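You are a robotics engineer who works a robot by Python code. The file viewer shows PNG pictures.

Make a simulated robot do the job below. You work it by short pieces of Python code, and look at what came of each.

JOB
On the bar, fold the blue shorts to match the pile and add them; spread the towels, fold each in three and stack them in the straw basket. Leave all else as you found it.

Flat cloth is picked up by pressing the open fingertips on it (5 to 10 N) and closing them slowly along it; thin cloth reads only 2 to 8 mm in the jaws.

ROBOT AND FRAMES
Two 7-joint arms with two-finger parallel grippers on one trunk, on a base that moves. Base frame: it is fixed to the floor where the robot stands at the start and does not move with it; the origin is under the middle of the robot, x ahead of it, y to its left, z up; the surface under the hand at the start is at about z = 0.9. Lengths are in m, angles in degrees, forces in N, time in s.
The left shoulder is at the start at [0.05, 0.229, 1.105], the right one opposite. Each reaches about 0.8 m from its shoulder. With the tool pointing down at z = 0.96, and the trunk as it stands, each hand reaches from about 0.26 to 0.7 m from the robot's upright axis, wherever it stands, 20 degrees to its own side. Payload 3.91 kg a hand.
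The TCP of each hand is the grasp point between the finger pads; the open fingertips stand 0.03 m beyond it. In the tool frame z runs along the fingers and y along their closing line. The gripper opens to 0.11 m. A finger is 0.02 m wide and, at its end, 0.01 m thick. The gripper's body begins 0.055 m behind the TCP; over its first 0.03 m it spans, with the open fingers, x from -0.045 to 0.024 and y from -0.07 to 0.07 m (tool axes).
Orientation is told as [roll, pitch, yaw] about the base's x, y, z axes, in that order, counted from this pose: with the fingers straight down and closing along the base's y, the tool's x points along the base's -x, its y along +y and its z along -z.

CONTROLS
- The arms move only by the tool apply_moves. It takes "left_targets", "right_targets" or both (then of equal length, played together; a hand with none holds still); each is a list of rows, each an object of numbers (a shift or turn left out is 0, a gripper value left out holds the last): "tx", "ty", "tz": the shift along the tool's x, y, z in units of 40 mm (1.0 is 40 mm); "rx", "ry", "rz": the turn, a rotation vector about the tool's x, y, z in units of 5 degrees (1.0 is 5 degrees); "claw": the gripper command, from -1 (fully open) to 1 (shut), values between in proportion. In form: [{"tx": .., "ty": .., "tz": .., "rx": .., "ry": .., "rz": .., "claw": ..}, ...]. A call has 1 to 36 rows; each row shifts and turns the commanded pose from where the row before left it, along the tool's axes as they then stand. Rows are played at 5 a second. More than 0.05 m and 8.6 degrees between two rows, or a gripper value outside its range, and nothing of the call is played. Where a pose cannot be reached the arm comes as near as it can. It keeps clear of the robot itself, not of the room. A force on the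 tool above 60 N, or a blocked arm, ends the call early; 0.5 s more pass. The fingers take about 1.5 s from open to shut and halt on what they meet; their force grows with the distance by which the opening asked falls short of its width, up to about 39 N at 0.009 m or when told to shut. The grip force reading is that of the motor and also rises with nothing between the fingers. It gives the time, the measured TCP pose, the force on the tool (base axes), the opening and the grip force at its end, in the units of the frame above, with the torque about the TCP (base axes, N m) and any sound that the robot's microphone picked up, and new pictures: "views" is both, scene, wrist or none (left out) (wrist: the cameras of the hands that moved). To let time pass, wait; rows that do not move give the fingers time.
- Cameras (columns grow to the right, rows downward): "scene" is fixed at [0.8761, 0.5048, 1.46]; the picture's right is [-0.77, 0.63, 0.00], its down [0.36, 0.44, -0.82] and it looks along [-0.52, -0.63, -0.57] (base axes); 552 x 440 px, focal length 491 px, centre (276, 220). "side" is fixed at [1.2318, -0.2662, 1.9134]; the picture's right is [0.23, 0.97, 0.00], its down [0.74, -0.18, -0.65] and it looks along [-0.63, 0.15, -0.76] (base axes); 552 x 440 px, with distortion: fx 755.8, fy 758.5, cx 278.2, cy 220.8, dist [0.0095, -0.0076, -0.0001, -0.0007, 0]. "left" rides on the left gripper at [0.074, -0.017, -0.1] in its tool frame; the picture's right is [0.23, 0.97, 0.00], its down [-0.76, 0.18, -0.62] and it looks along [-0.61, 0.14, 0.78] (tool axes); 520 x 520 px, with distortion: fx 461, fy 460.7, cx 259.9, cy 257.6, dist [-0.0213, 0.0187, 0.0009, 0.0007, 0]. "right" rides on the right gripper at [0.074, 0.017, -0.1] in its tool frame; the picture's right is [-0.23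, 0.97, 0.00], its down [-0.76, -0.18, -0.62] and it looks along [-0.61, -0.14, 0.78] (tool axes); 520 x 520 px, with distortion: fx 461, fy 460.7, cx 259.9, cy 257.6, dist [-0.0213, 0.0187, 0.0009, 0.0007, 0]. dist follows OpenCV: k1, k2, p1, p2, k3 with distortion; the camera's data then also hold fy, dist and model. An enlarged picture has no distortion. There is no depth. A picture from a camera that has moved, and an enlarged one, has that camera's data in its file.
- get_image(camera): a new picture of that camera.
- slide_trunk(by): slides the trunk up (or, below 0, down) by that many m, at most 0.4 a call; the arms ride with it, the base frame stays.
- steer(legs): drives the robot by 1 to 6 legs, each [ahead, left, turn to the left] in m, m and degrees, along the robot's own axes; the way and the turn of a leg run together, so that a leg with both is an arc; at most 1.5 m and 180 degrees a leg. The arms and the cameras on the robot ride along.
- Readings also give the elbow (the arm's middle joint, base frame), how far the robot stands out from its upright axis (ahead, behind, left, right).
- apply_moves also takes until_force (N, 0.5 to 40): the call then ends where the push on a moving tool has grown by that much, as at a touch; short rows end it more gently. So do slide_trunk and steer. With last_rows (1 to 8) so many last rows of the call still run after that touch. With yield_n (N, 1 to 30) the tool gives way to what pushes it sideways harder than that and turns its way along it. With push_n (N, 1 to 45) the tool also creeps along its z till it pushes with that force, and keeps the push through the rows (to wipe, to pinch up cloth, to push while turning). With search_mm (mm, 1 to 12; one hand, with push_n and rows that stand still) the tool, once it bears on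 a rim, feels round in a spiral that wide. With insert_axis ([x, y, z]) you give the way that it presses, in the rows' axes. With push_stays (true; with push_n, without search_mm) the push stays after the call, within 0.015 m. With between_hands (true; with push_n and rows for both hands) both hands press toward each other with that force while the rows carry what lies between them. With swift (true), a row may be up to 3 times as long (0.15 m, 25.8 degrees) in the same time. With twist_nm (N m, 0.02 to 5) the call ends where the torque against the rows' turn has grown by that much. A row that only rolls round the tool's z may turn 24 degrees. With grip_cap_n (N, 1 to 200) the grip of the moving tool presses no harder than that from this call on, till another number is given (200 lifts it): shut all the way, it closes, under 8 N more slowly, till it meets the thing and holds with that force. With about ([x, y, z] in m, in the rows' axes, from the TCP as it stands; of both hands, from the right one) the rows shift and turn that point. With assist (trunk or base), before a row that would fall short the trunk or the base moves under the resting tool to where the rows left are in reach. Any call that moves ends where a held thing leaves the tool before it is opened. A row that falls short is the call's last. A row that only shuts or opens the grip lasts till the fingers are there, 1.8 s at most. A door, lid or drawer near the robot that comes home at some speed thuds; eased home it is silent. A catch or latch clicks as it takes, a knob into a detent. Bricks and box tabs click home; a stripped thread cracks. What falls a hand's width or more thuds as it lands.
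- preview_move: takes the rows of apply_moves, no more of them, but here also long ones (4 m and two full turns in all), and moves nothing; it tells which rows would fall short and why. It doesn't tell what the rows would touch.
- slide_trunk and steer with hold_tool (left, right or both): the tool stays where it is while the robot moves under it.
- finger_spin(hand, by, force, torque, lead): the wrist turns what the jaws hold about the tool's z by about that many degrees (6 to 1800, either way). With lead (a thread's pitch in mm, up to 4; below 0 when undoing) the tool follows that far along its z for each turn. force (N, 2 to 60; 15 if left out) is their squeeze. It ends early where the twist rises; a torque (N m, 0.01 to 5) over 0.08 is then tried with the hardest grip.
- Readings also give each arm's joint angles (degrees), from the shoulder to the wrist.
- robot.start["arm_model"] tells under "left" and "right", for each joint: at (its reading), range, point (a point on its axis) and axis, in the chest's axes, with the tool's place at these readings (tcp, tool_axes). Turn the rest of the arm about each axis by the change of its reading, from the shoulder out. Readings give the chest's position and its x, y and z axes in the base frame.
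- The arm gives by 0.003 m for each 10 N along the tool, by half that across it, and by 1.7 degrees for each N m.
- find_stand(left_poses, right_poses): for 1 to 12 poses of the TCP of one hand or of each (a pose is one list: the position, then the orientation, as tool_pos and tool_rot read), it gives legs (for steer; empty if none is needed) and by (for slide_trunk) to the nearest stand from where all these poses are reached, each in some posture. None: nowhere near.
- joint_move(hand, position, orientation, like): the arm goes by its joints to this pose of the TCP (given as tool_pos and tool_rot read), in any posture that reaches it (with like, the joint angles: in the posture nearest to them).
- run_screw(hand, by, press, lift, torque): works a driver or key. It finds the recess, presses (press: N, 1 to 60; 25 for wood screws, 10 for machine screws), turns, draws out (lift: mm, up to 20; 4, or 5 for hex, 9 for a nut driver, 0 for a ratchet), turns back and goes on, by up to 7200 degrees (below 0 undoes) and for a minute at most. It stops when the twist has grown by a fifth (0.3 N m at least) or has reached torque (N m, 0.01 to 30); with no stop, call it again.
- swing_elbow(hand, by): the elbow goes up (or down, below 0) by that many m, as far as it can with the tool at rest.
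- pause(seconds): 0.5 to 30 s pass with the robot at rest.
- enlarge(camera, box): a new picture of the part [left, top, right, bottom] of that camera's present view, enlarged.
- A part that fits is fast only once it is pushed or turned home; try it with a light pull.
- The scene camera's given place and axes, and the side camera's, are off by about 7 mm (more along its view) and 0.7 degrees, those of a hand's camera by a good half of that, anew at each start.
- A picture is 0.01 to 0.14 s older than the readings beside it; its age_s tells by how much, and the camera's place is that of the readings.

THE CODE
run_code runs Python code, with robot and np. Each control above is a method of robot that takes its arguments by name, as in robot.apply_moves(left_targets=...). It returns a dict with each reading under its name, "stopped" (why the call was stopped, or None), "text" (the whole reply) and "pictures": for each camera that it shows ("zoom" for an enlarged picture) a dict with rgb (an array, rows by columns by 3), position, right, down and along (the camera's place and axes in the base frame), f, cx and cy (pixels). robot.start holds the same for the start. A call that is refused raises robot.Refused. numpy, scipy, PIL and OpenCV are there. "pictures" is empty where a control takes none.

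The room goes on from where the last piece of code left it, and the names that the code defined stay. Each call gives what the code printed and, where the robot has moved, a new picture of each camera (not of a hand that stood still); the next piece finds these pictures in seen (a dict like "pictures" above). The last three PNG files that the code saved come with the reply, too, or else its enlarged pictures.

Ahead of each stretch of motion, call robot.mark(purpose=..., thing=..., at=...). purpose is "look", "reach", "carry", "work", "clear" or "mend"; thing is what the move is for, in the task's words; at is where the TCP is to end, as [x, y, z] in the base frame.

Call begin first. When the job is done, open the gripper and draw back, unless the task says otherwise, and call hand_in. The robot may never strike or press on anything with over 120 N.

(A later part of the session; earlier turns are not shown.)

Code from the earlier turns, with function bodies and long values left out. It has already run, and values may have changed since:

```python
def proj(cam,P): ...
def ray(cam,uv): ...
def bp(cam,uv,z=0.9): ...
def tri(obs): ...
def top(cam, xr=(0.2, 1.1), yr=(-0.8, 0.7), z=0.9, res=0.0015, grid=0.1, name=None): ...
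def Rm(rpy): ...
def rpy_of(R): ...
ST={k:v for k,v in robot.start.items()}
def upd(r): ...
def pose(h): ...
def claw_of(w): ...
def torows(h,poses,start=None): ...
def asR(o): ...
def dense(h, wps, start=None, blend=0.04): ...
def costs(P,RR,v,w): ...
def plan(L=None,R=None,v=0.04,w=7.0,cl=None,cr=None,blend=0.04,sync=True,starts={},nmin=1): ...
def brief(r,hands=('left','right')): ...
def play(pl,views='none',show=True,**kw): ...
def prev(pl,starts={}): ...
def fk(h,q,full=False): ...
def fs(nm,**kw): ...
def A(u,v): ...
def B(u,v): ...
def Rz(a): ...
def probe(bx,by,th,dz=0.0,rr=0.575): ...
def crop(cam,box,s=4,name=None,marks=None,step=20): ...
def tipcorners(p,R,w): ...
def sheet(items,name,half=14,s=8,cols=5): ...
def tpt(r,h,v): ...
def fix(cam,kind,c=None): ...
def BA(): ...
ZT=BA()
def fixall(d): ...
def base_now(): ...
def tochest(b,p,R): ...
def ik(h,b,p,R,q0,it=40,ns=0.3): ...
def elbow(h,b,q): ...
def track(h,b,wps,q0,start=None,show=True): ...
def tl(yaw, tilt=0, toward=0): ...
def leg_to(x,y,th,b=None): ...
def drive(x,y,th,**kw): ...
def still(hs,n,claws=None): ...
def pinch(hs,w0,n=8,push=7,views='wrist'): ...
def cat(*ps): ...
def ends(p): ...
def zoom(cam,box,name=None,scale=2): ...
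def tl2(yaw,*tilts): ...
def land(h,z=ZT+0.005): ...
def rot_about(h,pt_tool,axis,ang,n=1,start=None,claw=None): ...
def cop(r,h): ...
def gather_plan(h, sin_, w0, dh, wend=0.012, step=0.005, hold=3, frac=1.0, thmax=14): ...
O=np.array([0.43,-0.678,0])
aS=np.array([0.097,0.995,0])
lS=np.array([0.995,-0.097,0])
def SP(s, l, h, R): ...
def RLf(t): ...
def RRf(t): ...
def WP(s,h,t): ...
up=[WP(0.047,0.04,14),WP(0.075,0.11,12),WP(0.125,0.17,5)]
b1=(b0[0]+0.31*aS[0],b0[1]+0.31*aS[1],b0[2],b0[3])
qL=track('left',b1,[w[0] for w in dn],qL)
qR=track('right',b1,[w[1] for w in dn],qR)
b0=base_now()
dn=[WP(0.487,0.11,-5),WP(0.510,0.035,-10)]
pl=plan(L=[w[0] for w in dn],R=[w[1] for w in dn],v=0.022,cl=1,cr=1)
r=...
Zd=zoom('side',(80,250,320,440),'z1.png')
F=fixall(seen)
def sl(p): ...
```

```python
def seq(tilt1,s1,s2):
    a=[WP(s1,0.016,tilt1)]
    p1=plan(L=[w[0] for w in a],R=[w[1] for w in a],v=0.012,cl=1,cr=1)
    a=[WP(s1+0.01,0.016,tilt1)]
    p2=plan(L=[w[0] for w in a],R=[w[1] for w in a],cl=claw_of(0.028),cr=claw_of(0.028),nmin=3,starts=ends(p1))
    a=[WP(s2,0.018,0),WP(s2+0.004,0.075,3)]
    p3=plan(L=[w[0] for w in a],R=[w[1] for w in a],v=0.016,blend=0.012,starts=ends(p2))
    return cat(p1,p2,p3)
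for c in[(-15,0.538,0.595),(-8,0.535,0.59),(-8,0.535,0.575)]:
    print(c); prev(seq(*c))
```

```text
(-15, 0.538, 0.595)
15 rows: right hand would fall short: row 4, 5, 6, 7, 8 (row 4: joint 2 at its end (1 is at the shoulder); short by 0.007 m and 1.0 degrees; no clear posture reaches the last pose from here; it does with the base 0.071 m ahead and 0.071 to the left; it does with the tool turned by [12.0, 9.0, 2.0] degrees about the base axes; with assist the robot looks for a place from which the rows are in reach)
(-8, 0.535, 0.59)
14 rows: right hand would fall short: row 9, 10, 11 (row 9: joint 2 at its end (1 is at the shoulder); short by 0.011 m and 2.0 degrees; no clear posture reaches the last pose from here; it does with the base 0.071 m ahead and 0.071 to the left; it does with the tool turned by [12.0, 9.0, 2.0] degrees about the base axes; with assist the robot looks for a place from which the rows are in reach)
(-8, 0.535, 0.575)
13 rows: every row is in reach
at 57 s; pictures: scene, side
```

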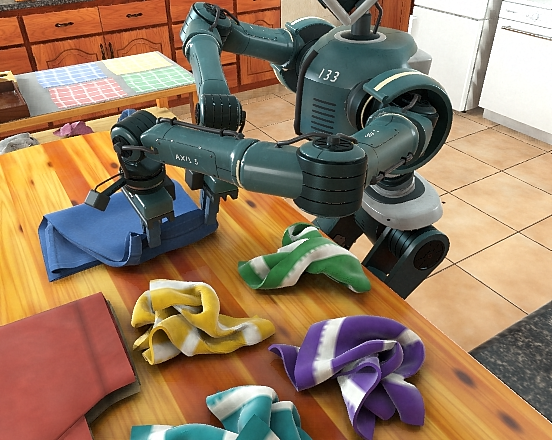

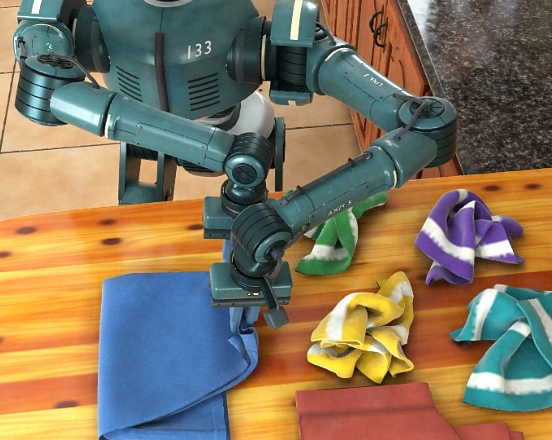

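```python
def seq(tilt1,s1,s2,t2):
    a=[WP(s1,0.016,tilt1)]
    p1=plan(L=[w[0] for w in a],R=[w[1] for w in a],v=0.012,cl=1,cr=1)
    a=[WP(s1+0.01,0.016,tilt1+2)]
    p2=plan(L=[w[0] for w in a],R=[w[1] for w in a],cl=claw_of(0.028),cr=claw_of(0.028),nmin=3,starts=ends(p1))
    a=[WP(s2,0.018,t2),WP(s2+0.006,0.05,t2),WP(s2-0.02,0.10,t2)]
    p3=plan(L=[w[0] for w in a],R=[w[1] for w in a],v=0.016,blend=0.012,starts=ends(p2))
    return cat(p1,p2,p3)
pl=seq(-8,0.535,0.596,8)
r=prev(pl)
if 'short' not in r['text']: r=play(pl,views='both')
```

```text
17 rows: every row is in reach
t=60.5 stopped=None
 left p=[0.618, -0.1216, 1.0344] r=[-7.8, 0.2, 175.9] F=[-0.2, -0.1, 0.2] w=0.0282 g=0.0 j=[114, 41, -103, 90, 104, -100, -117]
 right p=[0.5042, -0.11, 1.0344] r=[7.6, -5.9, -6.4] F=[-0.3, 0.2, -0.2] w=0.0278 g=0.0 j=[115, -18, -95, 68, -66, 79, -110]
 base [0.0832, -0.1743, -19.9] chest [0.0789, -0.1784, 1.1042]
  > left joints allow a turn about the tool's z of: [50.0, -300.0]
  > right joints allow a turn about the tool's z of: [140.0, -60.0]
at 60 s; pictures: scene, right, left, side
```

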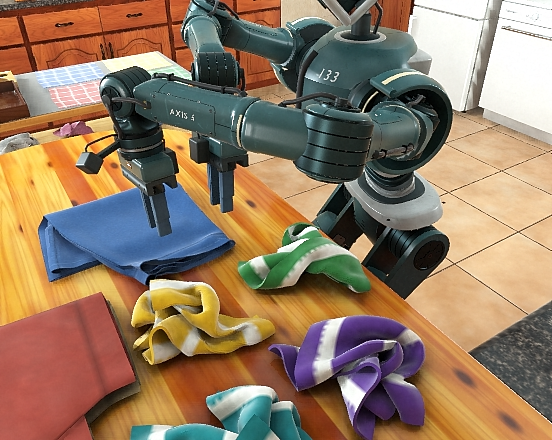

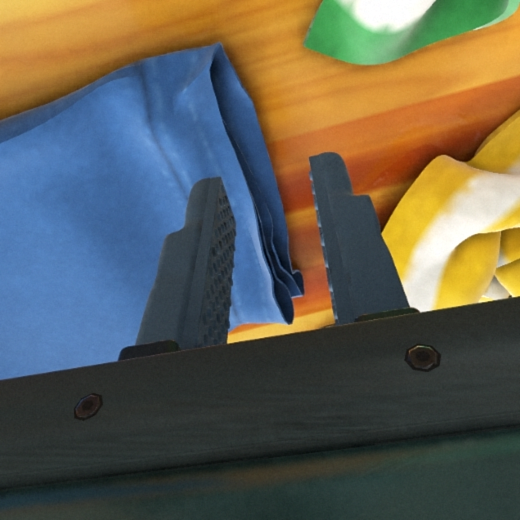

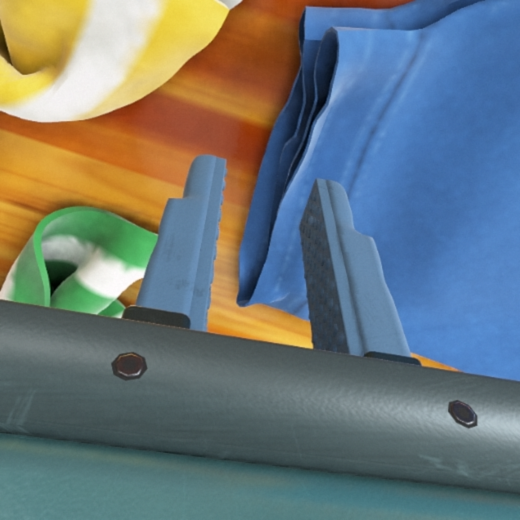

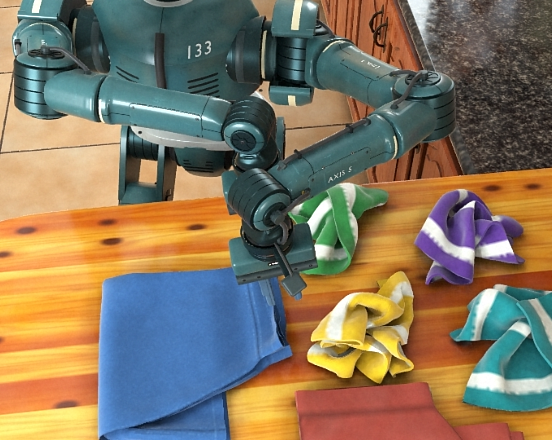

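```python
F=fixall(seen)
Zd=zoom('side',(80,250,320,440)); top(Zd,xr=(0.4,0.82),yr=(-0.47,-0.05),res=0.0005,name='t_side.png',z=ZT+0.012,grid=0.05)
def Rg(t): return tl2(-185.5,(t,84.5))
bG=(0.10,-0.30,-24,1.165)
gl=[(SP(0.3115,0.24,0.07,Rg(11)),Rg(11)),(SP(0.3115,0.24,0.005,Rg(11)),Rg(11)),(SP(0.325,0.24,0.005,Rg(20)),Rg(20)),(SP(0.40,0.24,0.33,Rg(0)),Rg(0))]
gr=[(SP(0.3115,0.045,0.07,Rg(11)),Rg(11)),(SP(0.3115,0.045,0.005,Rg(11)),Rg(11)),(SP(0.325,0.045,0.005,Rg(20)),Rg(20)),(SP(0.40,0.045,0.33,Rg(0)),Rg(0))]
qL=track('left',bG,gl,ST['left_joint angles']); qR=track('right',bG,[([0.5,-0.3,1.08],tl(-95))]+gr,ST['right_joint angles'])
P0=np.array([0.730,-0.127,0]); eP=Rz(-7.3)@np.array([1.,0,0]); mP=Rz(-7.3)@np.array([0,1.,0])
def PP(d,l,h,t,tw=-7.3):
    R=tl2(-97.3,(t,tw)); return P0+d*eP+l*mP+[0,0,0.931+h]-R@np.array([0,0,0.03]),R
bP=(0.204,0.028,-3,1.165)
for hh,l,q in(('left',0.24,qL),('right',0.045,qR)):
    track(hh,bP,[PP(-0.1,l,0.31,10),PP(0,l,0.245,15),PP(0.085,l,0.15,20),PP(0.242,l,0.015,36),PP(0.295,l,0.03,52)],q)
```

```text
left [ 0.698 -0.397  1.004] [-11.   0. 174.] q [ 100   15 -107   55  100  -94 -123] err 0.000 0.0 elbow [ 0.54 -0.18  1.21]
  left [ 0.698 -0.397  0.939] [-11.   0. 174.] q [  94   15 -107   55   97  -88 -122] err 0.000 0.0 elbow [ 0.54 -0.18  1.18]
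  left [ 0.699 -0.388  0.938] [-20.   0. 174.] q [  93   10 -110   50   94  -94 -123] err 0.000 0.0 elbow [ 0.54 -0.2   1.18]
  left [ 0.708 -0.303  1.265] [  0.   0. 174.] q [ 125   21 -106   42  114 -113 -141] err 0.000 0.0 elbow [ 0.5  -0.12  1.33]
  right [ 0.5  -0.3   1.08] [  0.   0. -95.] q [ 117  -15 -100   73  -60   83  -26] err 0.000 0.0 elbow [ 0.33 -0.55  1.3 ]
  right [ 0.504 -0.378  1.004] [-11.   0. 174.] q [ 109    3 -107   89  -64   66   60] err 0.000 0.0 elbow [ 0.32 -0.65  1.26]
  right [ 0.504 -0.378  0.939] [-11.   0. 174.] q [ 101    2 -110   89  -72   61   62] err 0.000 0.0 elbow [ 0.34 -0.65  1.22]
  right [ 0.505 -0.369  0.938] [-20.   0. 174.] q [  97    6 -107   90  -72   56   59] err 0.000 0.0 elbow [ 0.33 -0.67  1.2 ]
  right [ 0.514 -0.284  1.265] [  0.   0. 174.] q [134 -21 -93  43 -47 103  52] err 0.012 3.1 elbow [ 0.29 -0.49  1.36]
  left [0.656 0.124 1.271] [ 10.   0. -97.] q [ 139   27 -105   84  124  -97  -39] err 0.000 0.0 elbow [0.46 0.37 1.37]
  left [0.753 0.112 1.205] [ 15.   0. -97.] q [ 126   23 -105   74  111  -88  -45] err 0.000 0.0 elbow [0.51 0.34 1.33]
  left [0.835 0.102 1.109] [ 20.   0. -97.] q [ 111   18 -104   64   98  -77  -49] err 0.000 0.0 elbow [0.55 0.32 1.27]
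  left [0.983 0.083 0.97 ] [ 36.   0. -97.] q [ 87  -4 -99  15  86 -49 -70] err 0.018 0.5 elbow [0.57 0.2  1.14]
  left [1.03  0.077 0.979] [ 52.   0. -97.] q [  84   -4 -106   15   82  -31  -62] err 0.036 0.5 elbow [0.57 0.2  1.13]
  right [ 0.631 -0.069  1.271] [ 10.   0. -97.] q [136  22 -98  83 -58 100 -24] err 0.000 0.0 elbow [ 0.45 -0.31  1.37]
  right [ 0.728 -0.081  1.205] [ 15.   0. -97.] q [ 127   18 -105   75  -69   89  -32] err 0.000 0.0 elbow [ 0.48 -0.3   1.34]
  right [ 0.81  -0.092  1.109] [ 20.   0. -97.] q [ 114   15 -107   67  -81   78  -36] err 0.000 0.0 elbow [ 0.52 -0.28  1.28]
  right [ 0.958 -0.111  0.97 ] [ 36.   0. -97.] q [  86  -12 -101    4  -94   52  -67] err 0.015 1.9 elbow [ 0.54 -0.14  1.14]
  right [ 1.005 -0.117  0.979] [ 52.   0. -97.] q [  83  -10 -109    4  -99   35  -56] err 0.020 0.3 elbow [ 0.54 -0.14  1.12]
at 60 s; pictures: t_side.png
```

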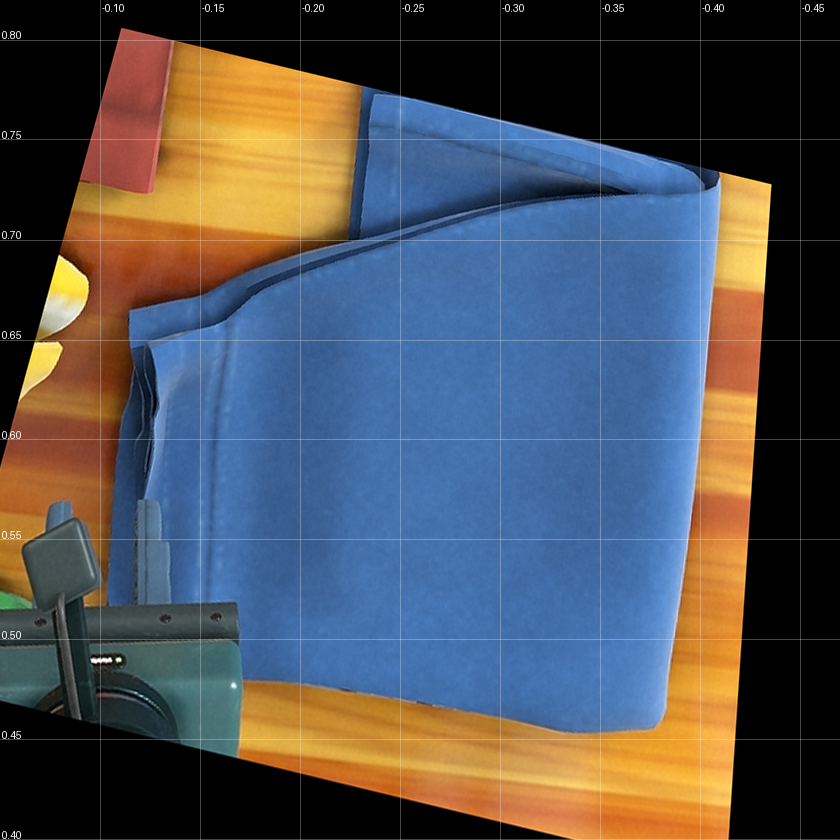

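```python
robot.mark(purpose='reach',thing='blue shorts',at=[0.698,-0.397,0.94])
r=upd(robot.slide_trunk(by=0.06))
r=drive(*bG[:3])
pl=plan(L=[([0.695,-0.34,1.07],Rg(4)),([0.698,-0.375,1.04],Rg(8)),(SP(0.3115,0.24,0.065,Rg(11)),Rg(11))],
        R=[([0.51,-0.31,1.07],tl(-55)),([0.505,-0.35,1.04],tl2(-120,(5,84.5))),(SP(0.3115,0.045,0.065,Rg(11)),Rg(11))],cl=claw_of(0.045),cr=claw_of(0.045),w=8.2)
r=prev(pl)
if 'short' not in r['text']:
    r=play(pl,views='wrist'); F=fixall(r['pictures'])
    crop(F['left'],(0,0,520,400),s=2,marks=proj(F['left'],land('left',0.91))[0],name='z2.png',step=50)
    crop(F['right'],(0,0,520,400),s=2,marks=proj(F['right'],land('right',0.91))[0],name='z3.png',step=50)
```

```text
leg [0.0625, -0.1102, -4.1] took 3.8
t=65.6 stopped=stopped in leg 1: the robot was blocked (the scanner: something stands in the base's way); the commanded pose is now the measured one
 left p=[0.6298, -0.1976, 1.0938] r=[-7.8, 0.1, 174.0] F=[0.0, -0.2, 0.0] w=0.0282 g=0.1 j=[114, 41, -103, 90, 104, -100, -117]
 right p=[0.5166, -0.1824, 1.0941] r=[7.6, -5.9, -8.2] F=[0.0, 0.0, -0.4] w=0.0278 g=0.1 j=[115, -18, -95, 68, -67, 79, -110]
 base [0.0865, -0.234, -21.7] chest [0.0894, -0.2366, 1.1647]
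  > stops so far: 1
  > stopped in leg 1: the robot was blocked (the scanner: something stands in the base's way); the commanded pose is now the measured one
 stands out [0.58, 0.3, 0.49, 0.3]
23 rows: left hand would fall short: row 23 (row 23: joint 4 at its end (1 is at the shoulder); short by 0.004 m and 0.0 degrees; no clear posture reaches the last pose from here; it does with the base 0.071 m ahead and -0.071 to the left and the trunk moved by -0.15; it does with the tool turned by [-12.0, -9.0, -2.0] degrees about the base axes; with assist the robot looks for a place from which the rows are in reach)
at 66 s; pictures: scene, right, left, side
```

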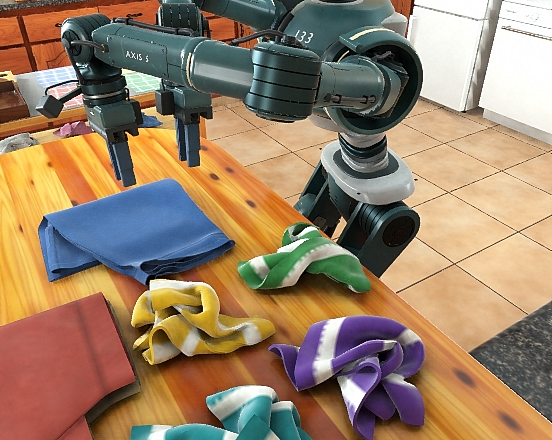

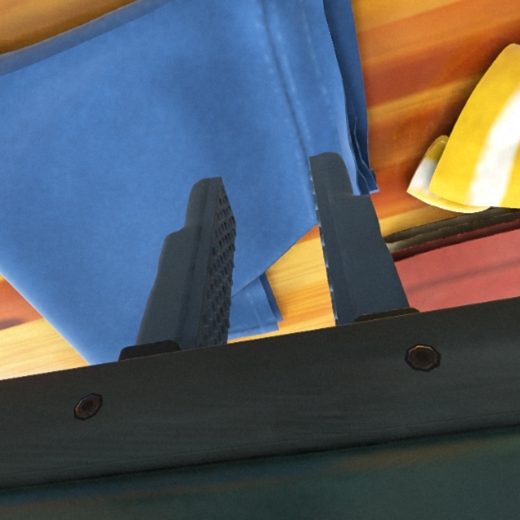

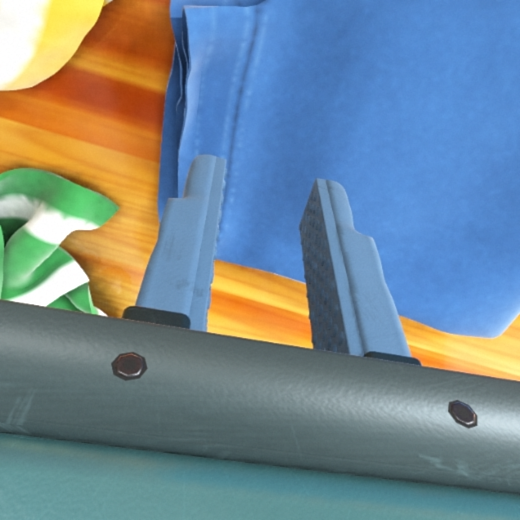

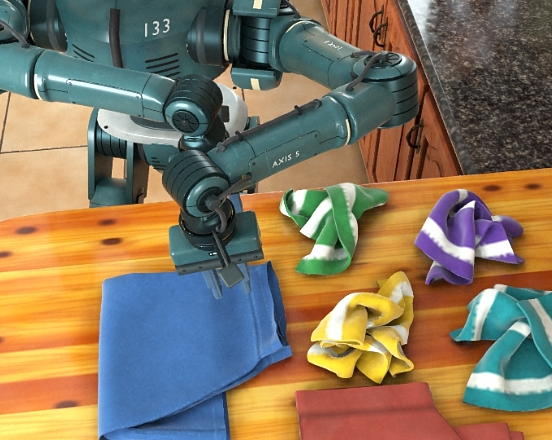

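```python
def UV(u,v): return (0.9942*u+0.108*v, -0.108*u+0.9942*v)
def uv_of(x,y): return (0.9942*x-0.108*y, 0.108*x+0.9942*y)
print(uv_of(*base_now()[:2]),uv_of(0.064,-0.345))
r=drive(0.064,-0.345,-25)
pl=plan(L=[([0.69,-0.385,1.07],Rg(4)),([0.698,-0.395,1.04],Rg(8)),(SP(0.3115,0.24,0.065,Rg(11)),Rg(11))],
        R=[([0.50,-0.35,1.07],tl(-55)),([0.502,-0.37,1.04],tl2(-120,(5,84.5))),(SP(0.3115,0.045,0.065,Rg(11)),Rg(11))],cl=claw_of(0.045),cr=claw_of(0.045),w=8.2)
r=prev(pl)
if 'short' not in r['text']:
    r=play(pl,views='wrist'); F=fixall(r['pictures'])
    crop(F['left'],(0,0,520,400),s=2,marks=proj(F['left'],land('left',0.91))[0],name='z2.png',step=50)
    crop(F['right'],(0,0,520,400),s=2,marks=proj(F['right'],land('right',0.91))[0],name='z3.png',step=50)
```

```text
(0.11127029999999999, -0.22330080000000002) (0.1008888, -0.33608699999999997)
leg [0.0233, -0.1108, -3.3] took 1.7
t=67.3 stopped=None
 left p=[0.6093, -0.3363, 1.0938] r=[-7.8, 0.1, 170.9] F=[-0.1, -0.2, -0.1] w=0.0282 g=0.1 j=[114, 41, -103, 90, 104, -100, -117]
 right p=[0.4967, -0.3152, 1.0938] r=[7.5, -5.9, -11.4] F=[-0.3, 0.1, -0.1] w=0.0278 g=0.1 j=[115, -18, -95, 68, -67, 79, -110]
 base [0.0668, -0.3461, -25.1] chest [0.0674, -0.3456, 1.1646]
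  > stops so far: 1
 stands out [0.59, 0.3, 0.49, 0.3]
23 rows: every row is in reach
t=72.3 stopped=None
 left p=[0.698, -0.3977, 0.9994] r=[-11.2, 0.2, 174.7] F=[-0.1, -0.4, 0.2] w=0.0451 g=0.0 j=[100, 22, -106, 56, 97, -94, -128]
 right p=[0.5038, -0.3787, 0.999] r=[-11.2, 0.0, 174.4] F=[-0.1, 0.2, 0.2] w=0.0448 g=0.1 j=[117, -13, -120, 74, -44, 58, 49]
 base [0.0667, -0.3464, -25.1] chest [0.0671, -0.3465, 1.1637]
  > left joints allow a turn about the tool's z of: [40.0, -300.0]
  > right joints allow a turn about the tool's z of: [80.0, -230.0]
  > stops so far: 1
at 72 s; pictures: scene, right, left, side, z2.png, z3.png
```

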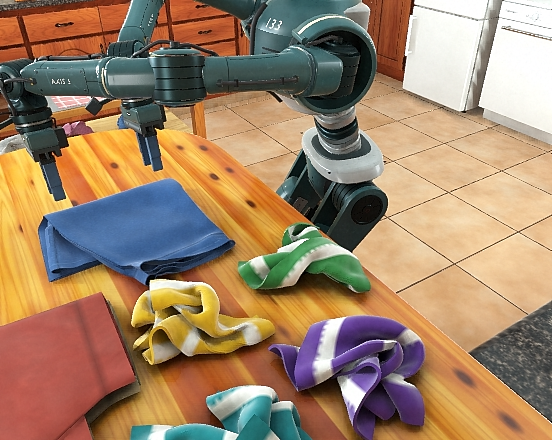

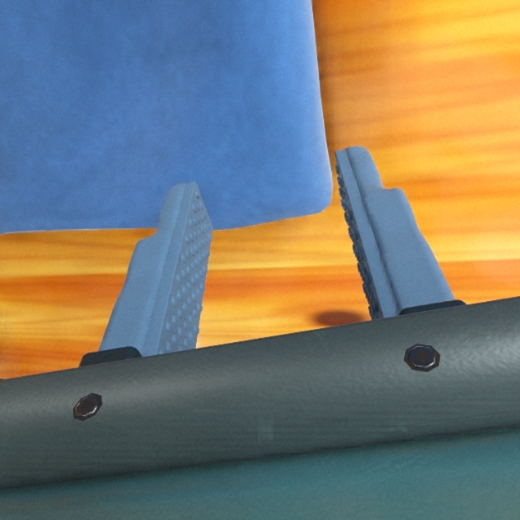

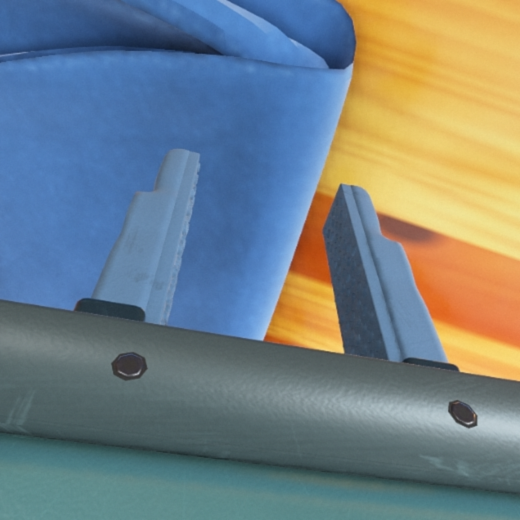

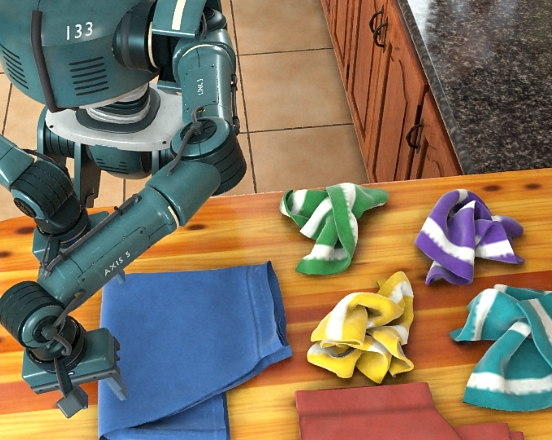

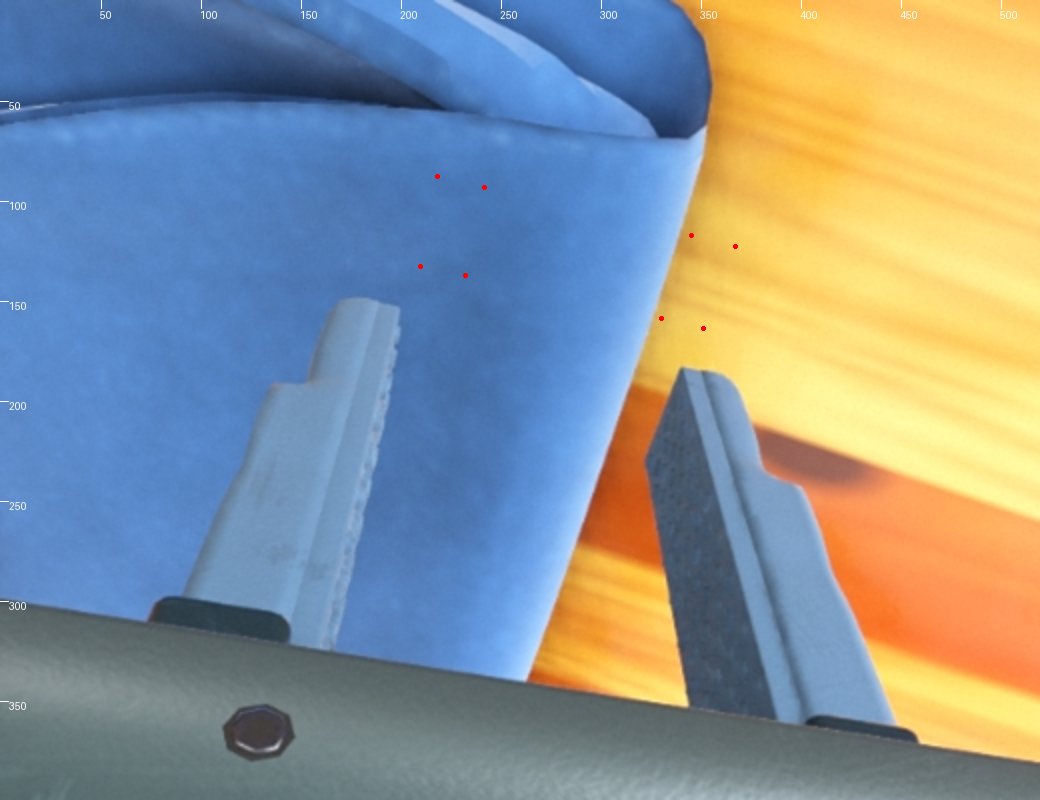

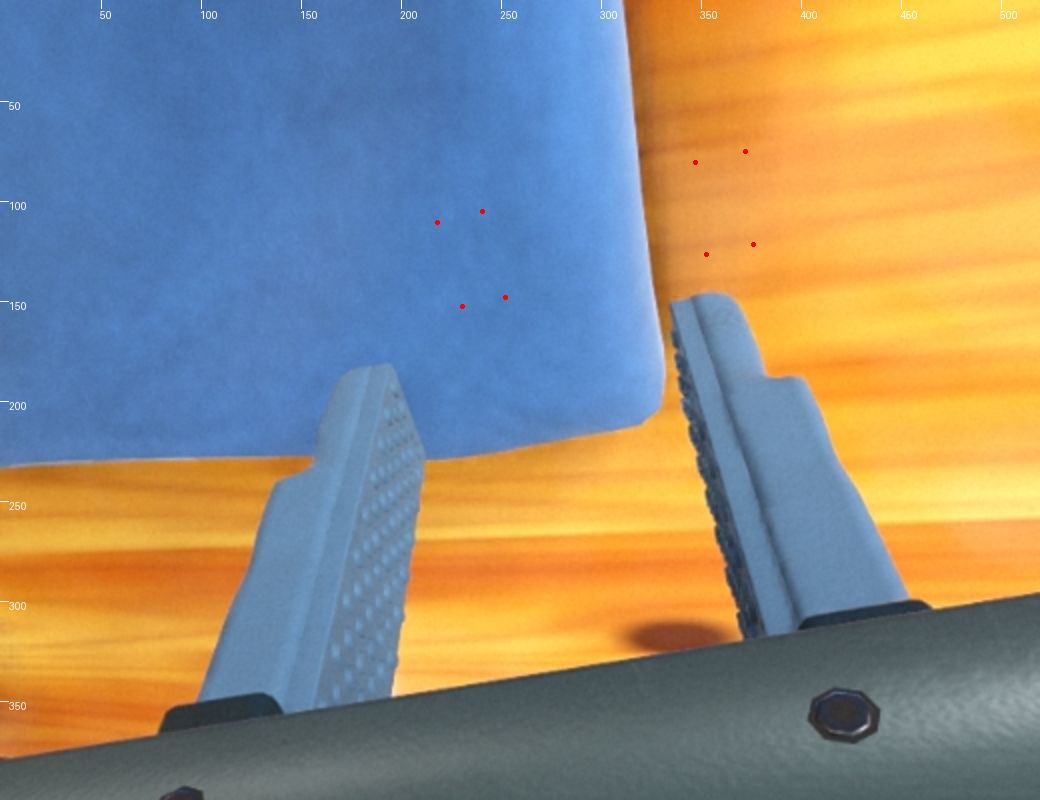

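```python
pl=plan(L=[(SP(0.3105,0.236,0.02,Rg(11)),Rg(11))],R=[(SP(0.315,0.045,0.02,Rg(11)),Rg(11))],v=0.02)
r=play(pl,show=False)
r=upd(robot.apply_moves(**still(('left','right'),7),push_n=7,views='wrist')); brief(r)
for h in('left','right'):
    p,R=pose(h); print(cop(r,h),np.round(tipcorners(p,R,ST[h+'_grip_width'])[:,2],4))
```

```text
t=75.4 stopped=None
 left p=[0.6946, -0.395, 0.9409] r=[-10.6, 0.1, 174.3] F=[-0.3, 0.3, 6.0] w=0.0448 g=0.0 j=[95, 23, -109, 57, 97, -87, -127]
 right p=[0.5051, -0.3716, 0.9382] r=[-10.8, 0.0, 174.6] F=[0.0, -0.3, 1.9] w=0.0445 g=0.0 j=[109, -15, -122, 72, -51, 55, 51]
 base [0.0667, -0.3464, -25.1] chest [0.0664, -0.3464, 1.1645]
  > left joints allow a turn about the tool's z of: [40.0, -300.0]
  > right joints allow a turn about the tool's z of: [90.0, -230.0]
  > stops so far: 1
(np.float64(0.006840848026329177), array([-0.31784013, -1.36794695, -5.8487348 ])) [0.9155 0.9174 0.9155 0.9174 0.9073 0.9054 0.9073 0.9055]
(np.float64(-0.005180432831574418), array([ 0.02823249, -0.06264615, -1.92231069])) [0.9129 0.9148 0.9129 0.9148 0.9046 0.9027 0.9046 0.9027]
at 76 s; pictures: scene, right, left, side
```

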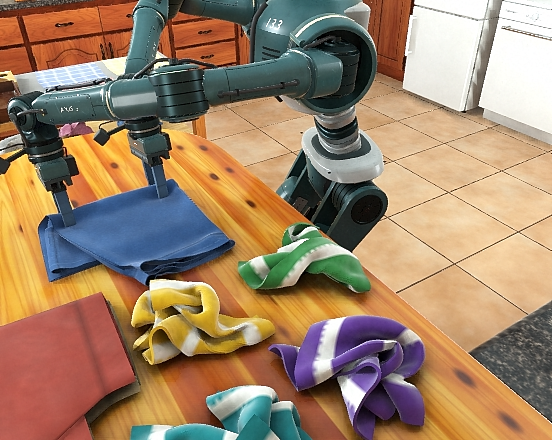

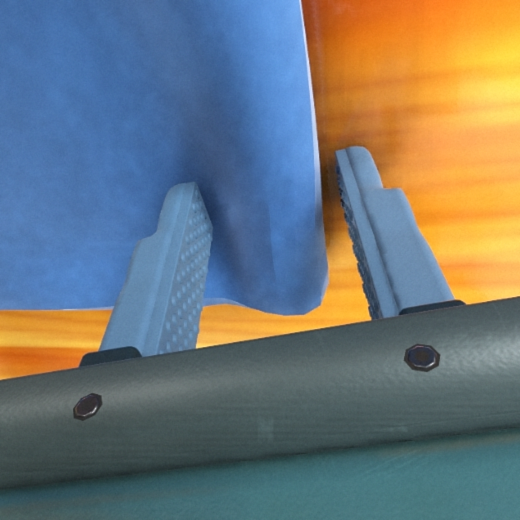

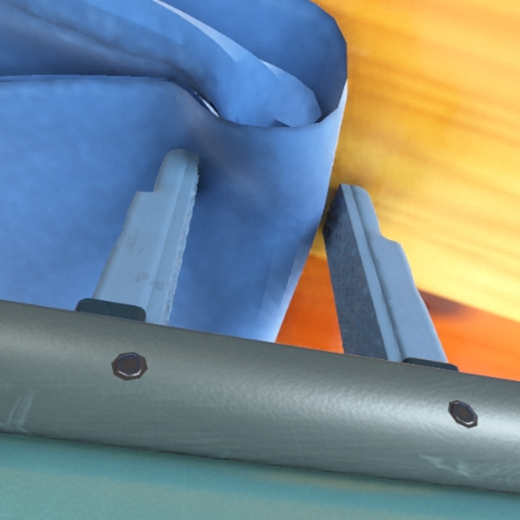

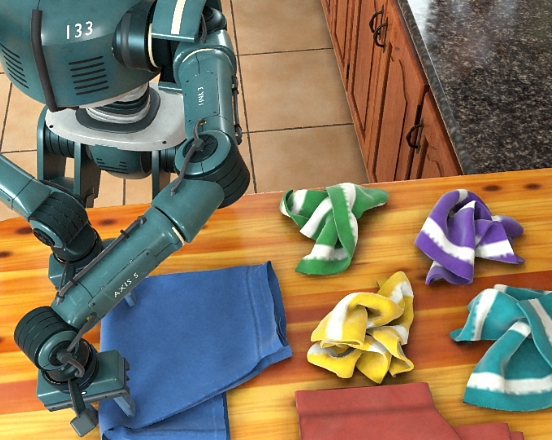

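```python
pl={'left':gather_plan('left',-1,0.0448,0.010,wend=0.02,thmax=17,hold=4),'right':gather_plan('right',-1,0.0445,0.010,wend=0.02,thmax=17,hold=4)}
for h in pl: pl[h]=[(*pose(h),None)]*2+pl[h]
r=play(pl,push_n=7,views='wrist',grip_cap_n=18)
```

```text
t=79.3 stopped=None
 left p=[0.6956, -0.3863, 0.9417] r=[-17.5, 0.1, 174.5] F=[-1.8, -1.4, 8.5] w=0.0102 g=17.0 j=[95, 20, -111, 54, 94, -91, -127]
 right p=[0.5058, -0.362, 0.9373] r=[-17.7, 0.4, 174.5] F=[1.3, -2.0, 6.6] w=0.0122 g=16.9 j=[106, -12, -120, 74, -51, 50, 50]
 base [0.0667, -0.3464, -25.1] chest [0.0657, -0.3467, 1.1646]
  > left joints allow a turn about the tool's z of: [40.0, -300.0]
  > right joints allow a turn about the tool's z of: [120.0, -230.0]
  > stops so far: 1
at 79 s; pictures: scene, right, left, side
```

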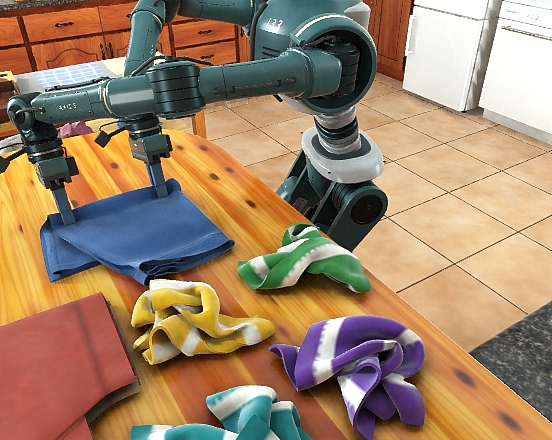

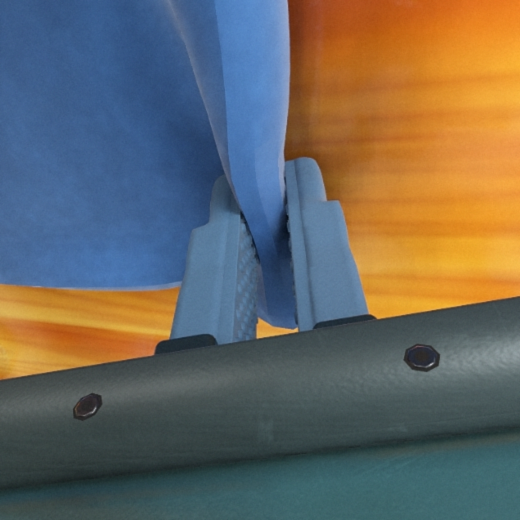

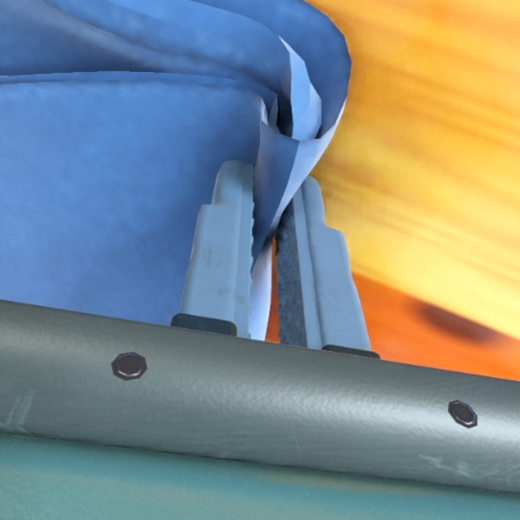

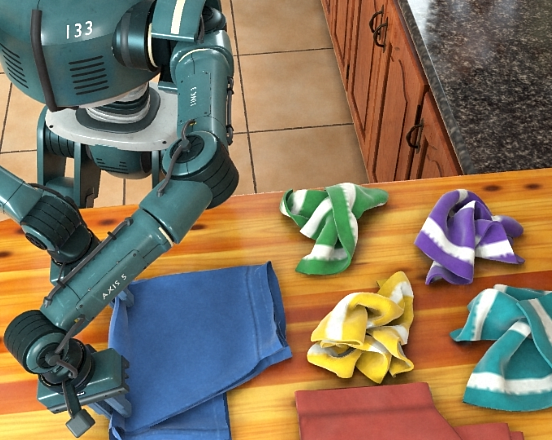

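```python
def tip(h):
    p,R=pose(h); return p+R@np.array([0,0,0.03])
tL,tR=tip('left'),tip('right'); SEP=np.linalg.norm((tL-tR)[:2]); print(tL,tR,SEP,np.degrees(np.arctan2(*(tL-tR)[1::-1])))
def pair(M,z,phi,tilt,sep=None,yl=-180,yr=-180):
    # phi: heading of right->left line; tilt>0: fingers point away (heading phi-90)
    sep=sep or SEP; u=Rz(phi)@np.array([1.,0,0]); out=[]
    for s,y in((1,yl),(-1,yr)):
        R=tl2(phi+y,(tilt,phi-90)); out.append((np.array([M[0],M[1],z])+s*u*sep/2-R@np.array([0,0,0.03]),R))
    return out
def plan2(ws,**kw): return plan(L=[w[0] for w in ws],R=[w[1] for w in ws],**kw)
ws=[pair((0.60,-0.358),0.99,-7,-12),pair((0.58,-0.39),1.13,0,-3),pair((0.555,-0.47),1.22,28,8),pair((0.545,-0.504),1.245,61.6,15)]
robot.mark(purpose='carry',thing='blue shorts',at=[0.90,0.09,0.98])
pl=plan2(ws,v=0.03,w=5,cl=1,cr=1)
r=prev(pl)
if 'short' not in r['text']: r=play(pl,views='both')
```

```text
[ 0.69651435 -0.37732514  0.91308854] [ 0.50687281 -0.35294012  0.90872085] 0.19120287898677185 -7.327160988242698
22 rows: every row is in reach
t=84.3 stopped=None
 left p=[0.5854, -0.4148, 1.2706] r=[14.7, -0.3, -118.7] F=[-0.8, -1.0, -1.1] w=0.0080 g=18.9 j=[131, 30, -98, 78, 112, -99, -45]
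 right p=[0.4958, -0.5815, 1.2717] r=[15.0, -0.4, -118.5] F=[0.5, 1.4, -1.9] w=0.0083 g=17.0 j=[133, 11, -101, 69, -63, 96, -30]
 base [0.0667, -0.3464, -25.1] chest [0.0672, -0.3465, 1.165]
  > left joints allow a turn about the tool's z of: [130.0, -230.0]
  > right joints allow a turn about the tool's z of: [220.0, -140.0]
  > stops so far: 1
at 84 s; pictures: scene, right, left, side
```

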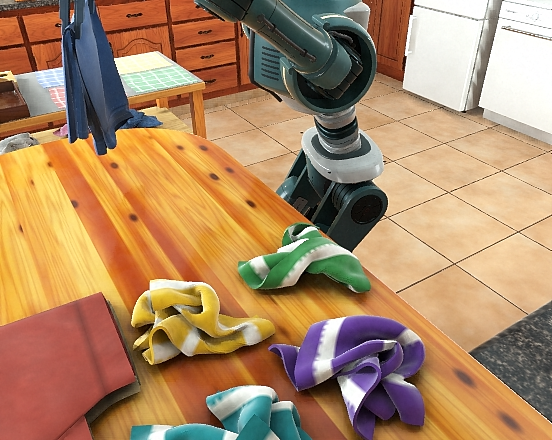

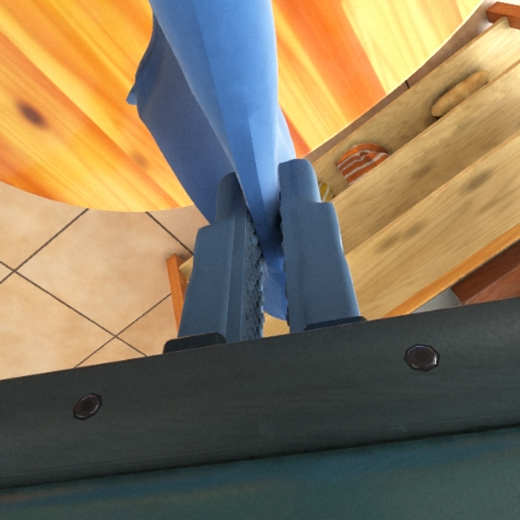

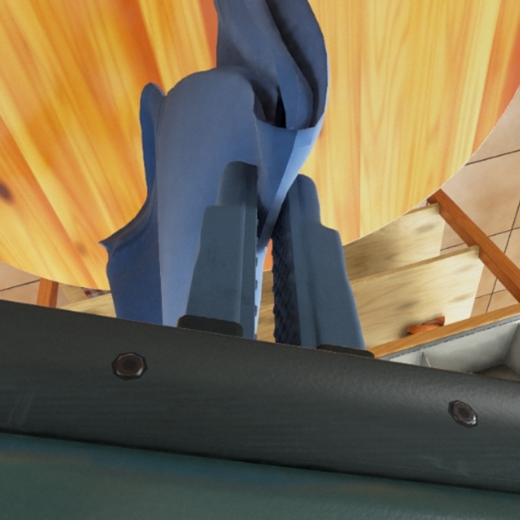

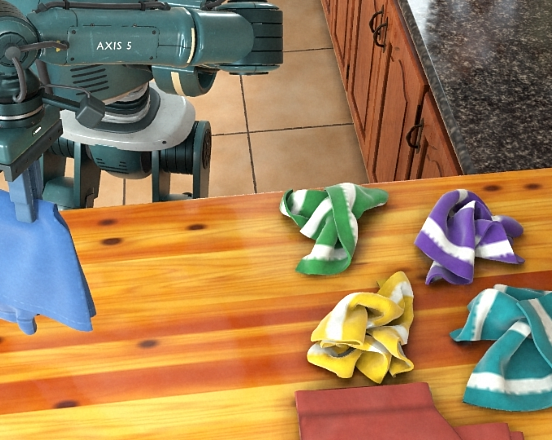

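```python
def drive2(pts,**kw):
    b=base_now(); legs=[]
    for x,y,th in pts: legs.append(leg_to(x,y,th,b)); b=(x,y,th,b[3])
    t0=ST['time_s']; r=upd(robot.steer(legs=legs,**kw)); print('legs',legs,'took %.1f'%(ST['time_s']-t0)); brief(r); print(' uv',np.round(uv_of(*base_now()[:2]),3)); return r
r=drive2([(*UV(0.088,-0.16),-13.5),(*UV(0.100,0.015),-2)])
```

```text
legs [[-0.0556, 0.1693, 11.6], [0.0073, 0.1756, 11.5]] took 6.2
t=90.5 stopped=None
 left p=[0.606, 0.1427, 1.2703] r=[14.6, -0.3, -96.2] F=[-0.5, -1.3, -1.1] w=0.0077 g=17.9 j=[131, 30, -98, 78, 112, -99, -45]
 right p=[0.5873, -0.0459, 1.2719] r=[15.0, -0.4, -96.0] F=[0.0, 1.7, -1.8] w=0.0083 g=16.5 j=[133, 11, -101, 69, -63, 96, -30]
 base [0.1022, 0.0077, -2.4] chest [0.1014, 0.0071, 1.1651]
  > stops so far: 1
 uv [0.101 0.019]
at 91 s; pictures: scene, right, left, side
```

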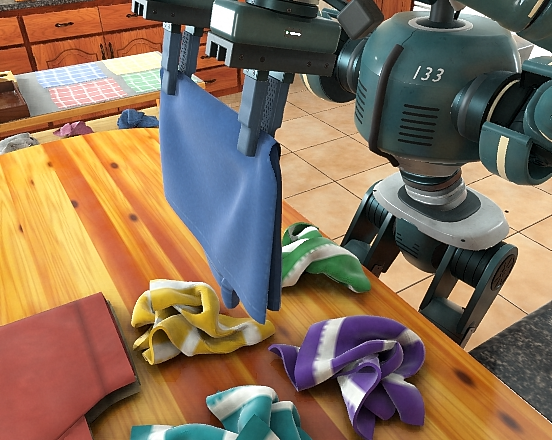

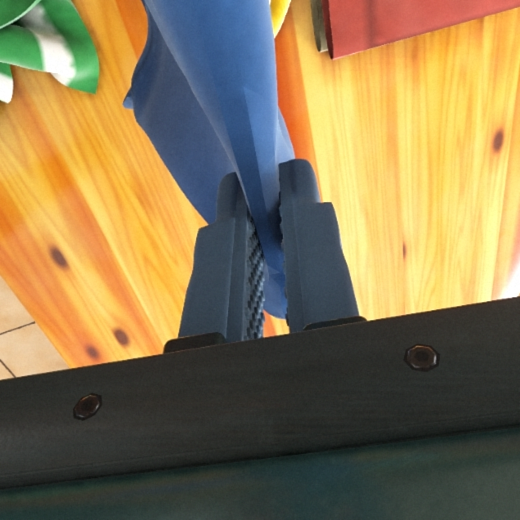

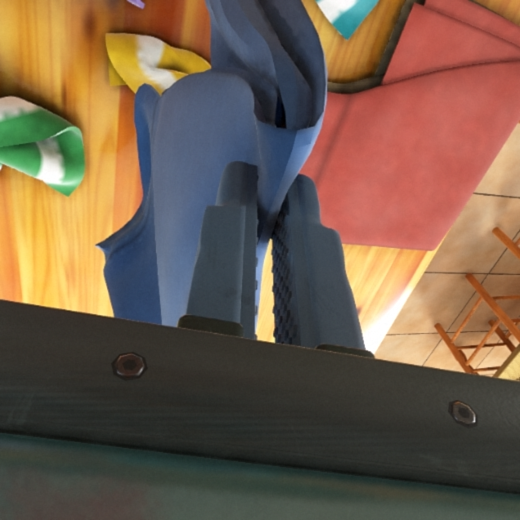

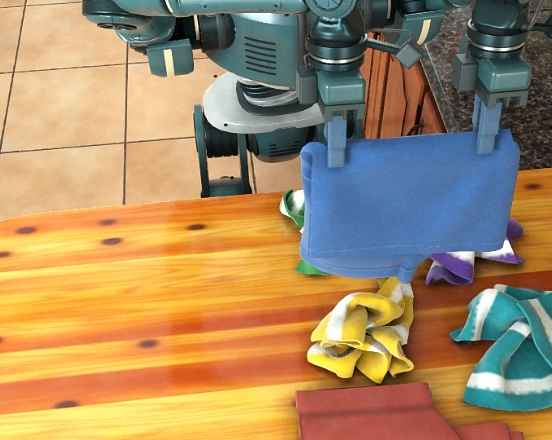

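```python
F=fixall(seen); V4=dict(seen)
top(F['left'],xr=(0.6,1.1),yr=(-0.25,0.3),res=0.0006,name='t_l.png',z=0.928,grid=0.05)
def dl(p): d=np.array(p)-P0; return np.round([d@eP,d@mP,p[2]],3)
print('tips',dl(tip('left')),dl(tip('right')))
for nm,o in dict(hemL=[(F['scene'],(263,323)),(F['side'],(503,248))],waistL=[(F['scene'],(230,308)),(F['side'],(405,282))],hemR=[(F['scene'],(165,197)),(F['side'],(303,251))]).items():
    p,e=tri(o); print(nm,dl(p),e)
print('pile far right',dl(bp(F['left'],(433,249),0.928)),'near right',dl(bp(F['right'],(333,58),0.927)))
def PQ(d,lmid,h,t): 
    M=P0+d*eP+lmid*mP; return pair(M[:2],0.931+h,82.7,t,sep=0.1895)
for d,t,h in[(0.165,50,0.025),(0.175,55,0.03),(0.185,55,0.03)]:
    prev(plan2([PQ(-0.07,0.14,0.28,18),PQ(0.02,0.14,0.165,30),PQ(d,0.14,h,t)],v=0.025,cl=1,cr=1))
```

```text
tips [-0.15   0.252  1.241] [-0.144  0.062  1.243]
hemL [-0.119  0.312  1.066] [0.001061917106818889, 0.0010619171068186628]
waistL [-0.138  0.186  0.974] [0.0005073345179445796, 0.0005073345179444477]
hemR [-0.124  0.026  1.081] [0.006157089350418437, 0.006157089350418359]
pile far right [ 0.275 -0.013  0.928] near right [-0.003  0.002  0.927]
19 rows: every row is in reach
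19 rows: every row is in reach
19 rows: left hand would fall short: row 18, 19 (row 18: the arm is stretched; short by 0.005 m and 1.0 degrees; no clear posture reaches the last pose from here; it does with the base 0.1 m ahead and 0.0 to the left; with assist the robot looks for a place from which the rows are in reach)
right hand would fall short: row 18, 19 (row 18: the arm is stretched; short by 0.003 m and 0.0 degrees; no clear posture reaches the last pose from here; it does with the base 0.1 m ahead and 0.0 to the left; with assist the robot looks for a place from which the rows are in reach)
at 92 s; pictures: scene, side, t_l.png
```

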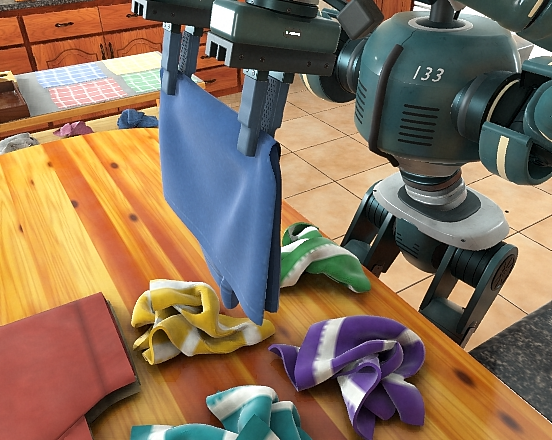

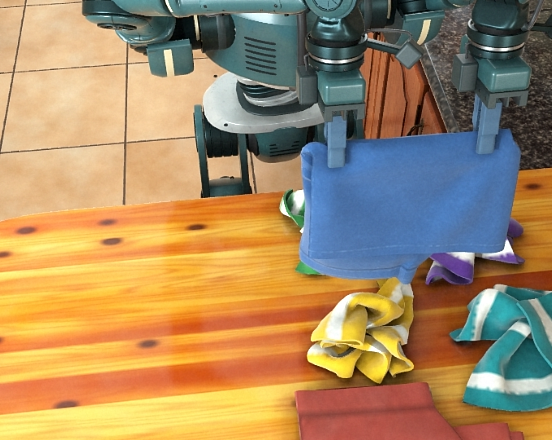

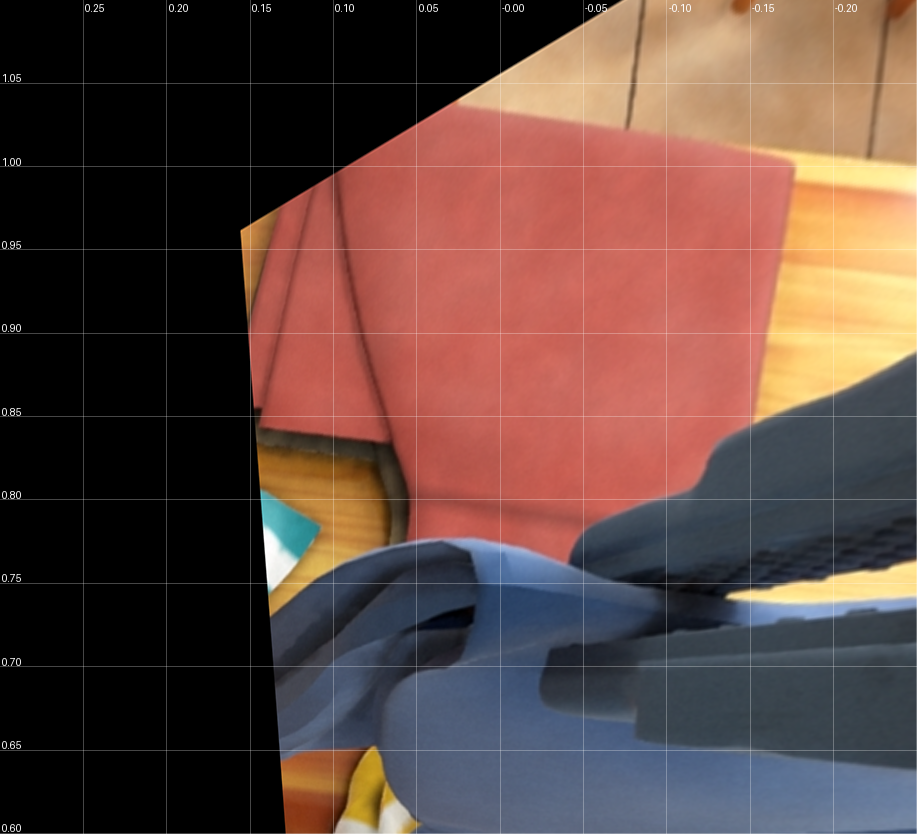

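```python
ws=[PQ(-0.085,0.139,0.305,18),PQ(-0.045,0.139,0.24,24),PQ(0.0,0.138,0.175,30),PQ(0.09,0.137,0.09,42),PQ(0.177,0.136,0.03,55)]
pl=plan2(ws,v=0.022,w=5,cl=1,cr=1)
r=prev(pl)
if 'short' not in r['text']: r=play(pl,views='both')
```

```text
22 rows: left hand would fall short: row 22 (row 22: the arm is stretched; short by 0.004 m and 0.0 degrees; the last pose is in reach with the trunk moved by -0.05 m; with assist the robot looks for a place from which the rows are in reach)
at 92 s; pictures: scene, side
```

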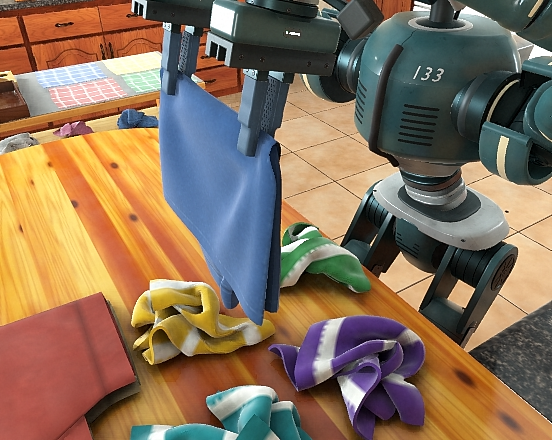

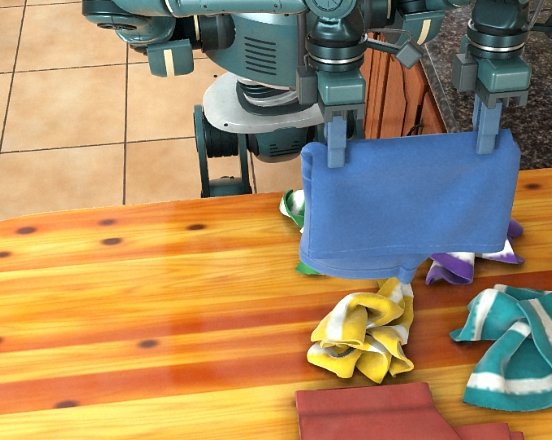

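```python
ws[-1]=PQ(0.171,0.136,0.032,55)
pl=plan2(ws,v=0.022,w=5,cl=1,cr=1)
r=prev(pl)
if 'short' not in r['text']: r=play(pl,views='both')
```

```text
21 rows: every row is in reach
t=96.9 stopped=None
 left p=[0.9037, 0.0828, 0.9808] r=[55.1, 0.2, -97.3] F=[-0.8, 0.4, 0.2] w=0.0074 g=16.8 j=[86, 0, -106, 20, 77, -29, -57]
 right p=[0.8802, -0.1045, 0.9805] r=[55.0, -0.3, -97.3] F=[-0.6, 2.1, -1.7] w=0.0080 g=16.5 j=[89, -6, -123, 23, -106, 36, -30]
 base [0.1022, 0.008, -2.4] chest [0.1012, 0.0071, 1.1651]
  > left joints allow a turn about the tool's z of: [110.0, -230.0]
  > right joints allow a turn about the tool's z of: [200.0, -140.0]
  > stops so far: 1
at 97 s; pictures: scene, right, left, side
```

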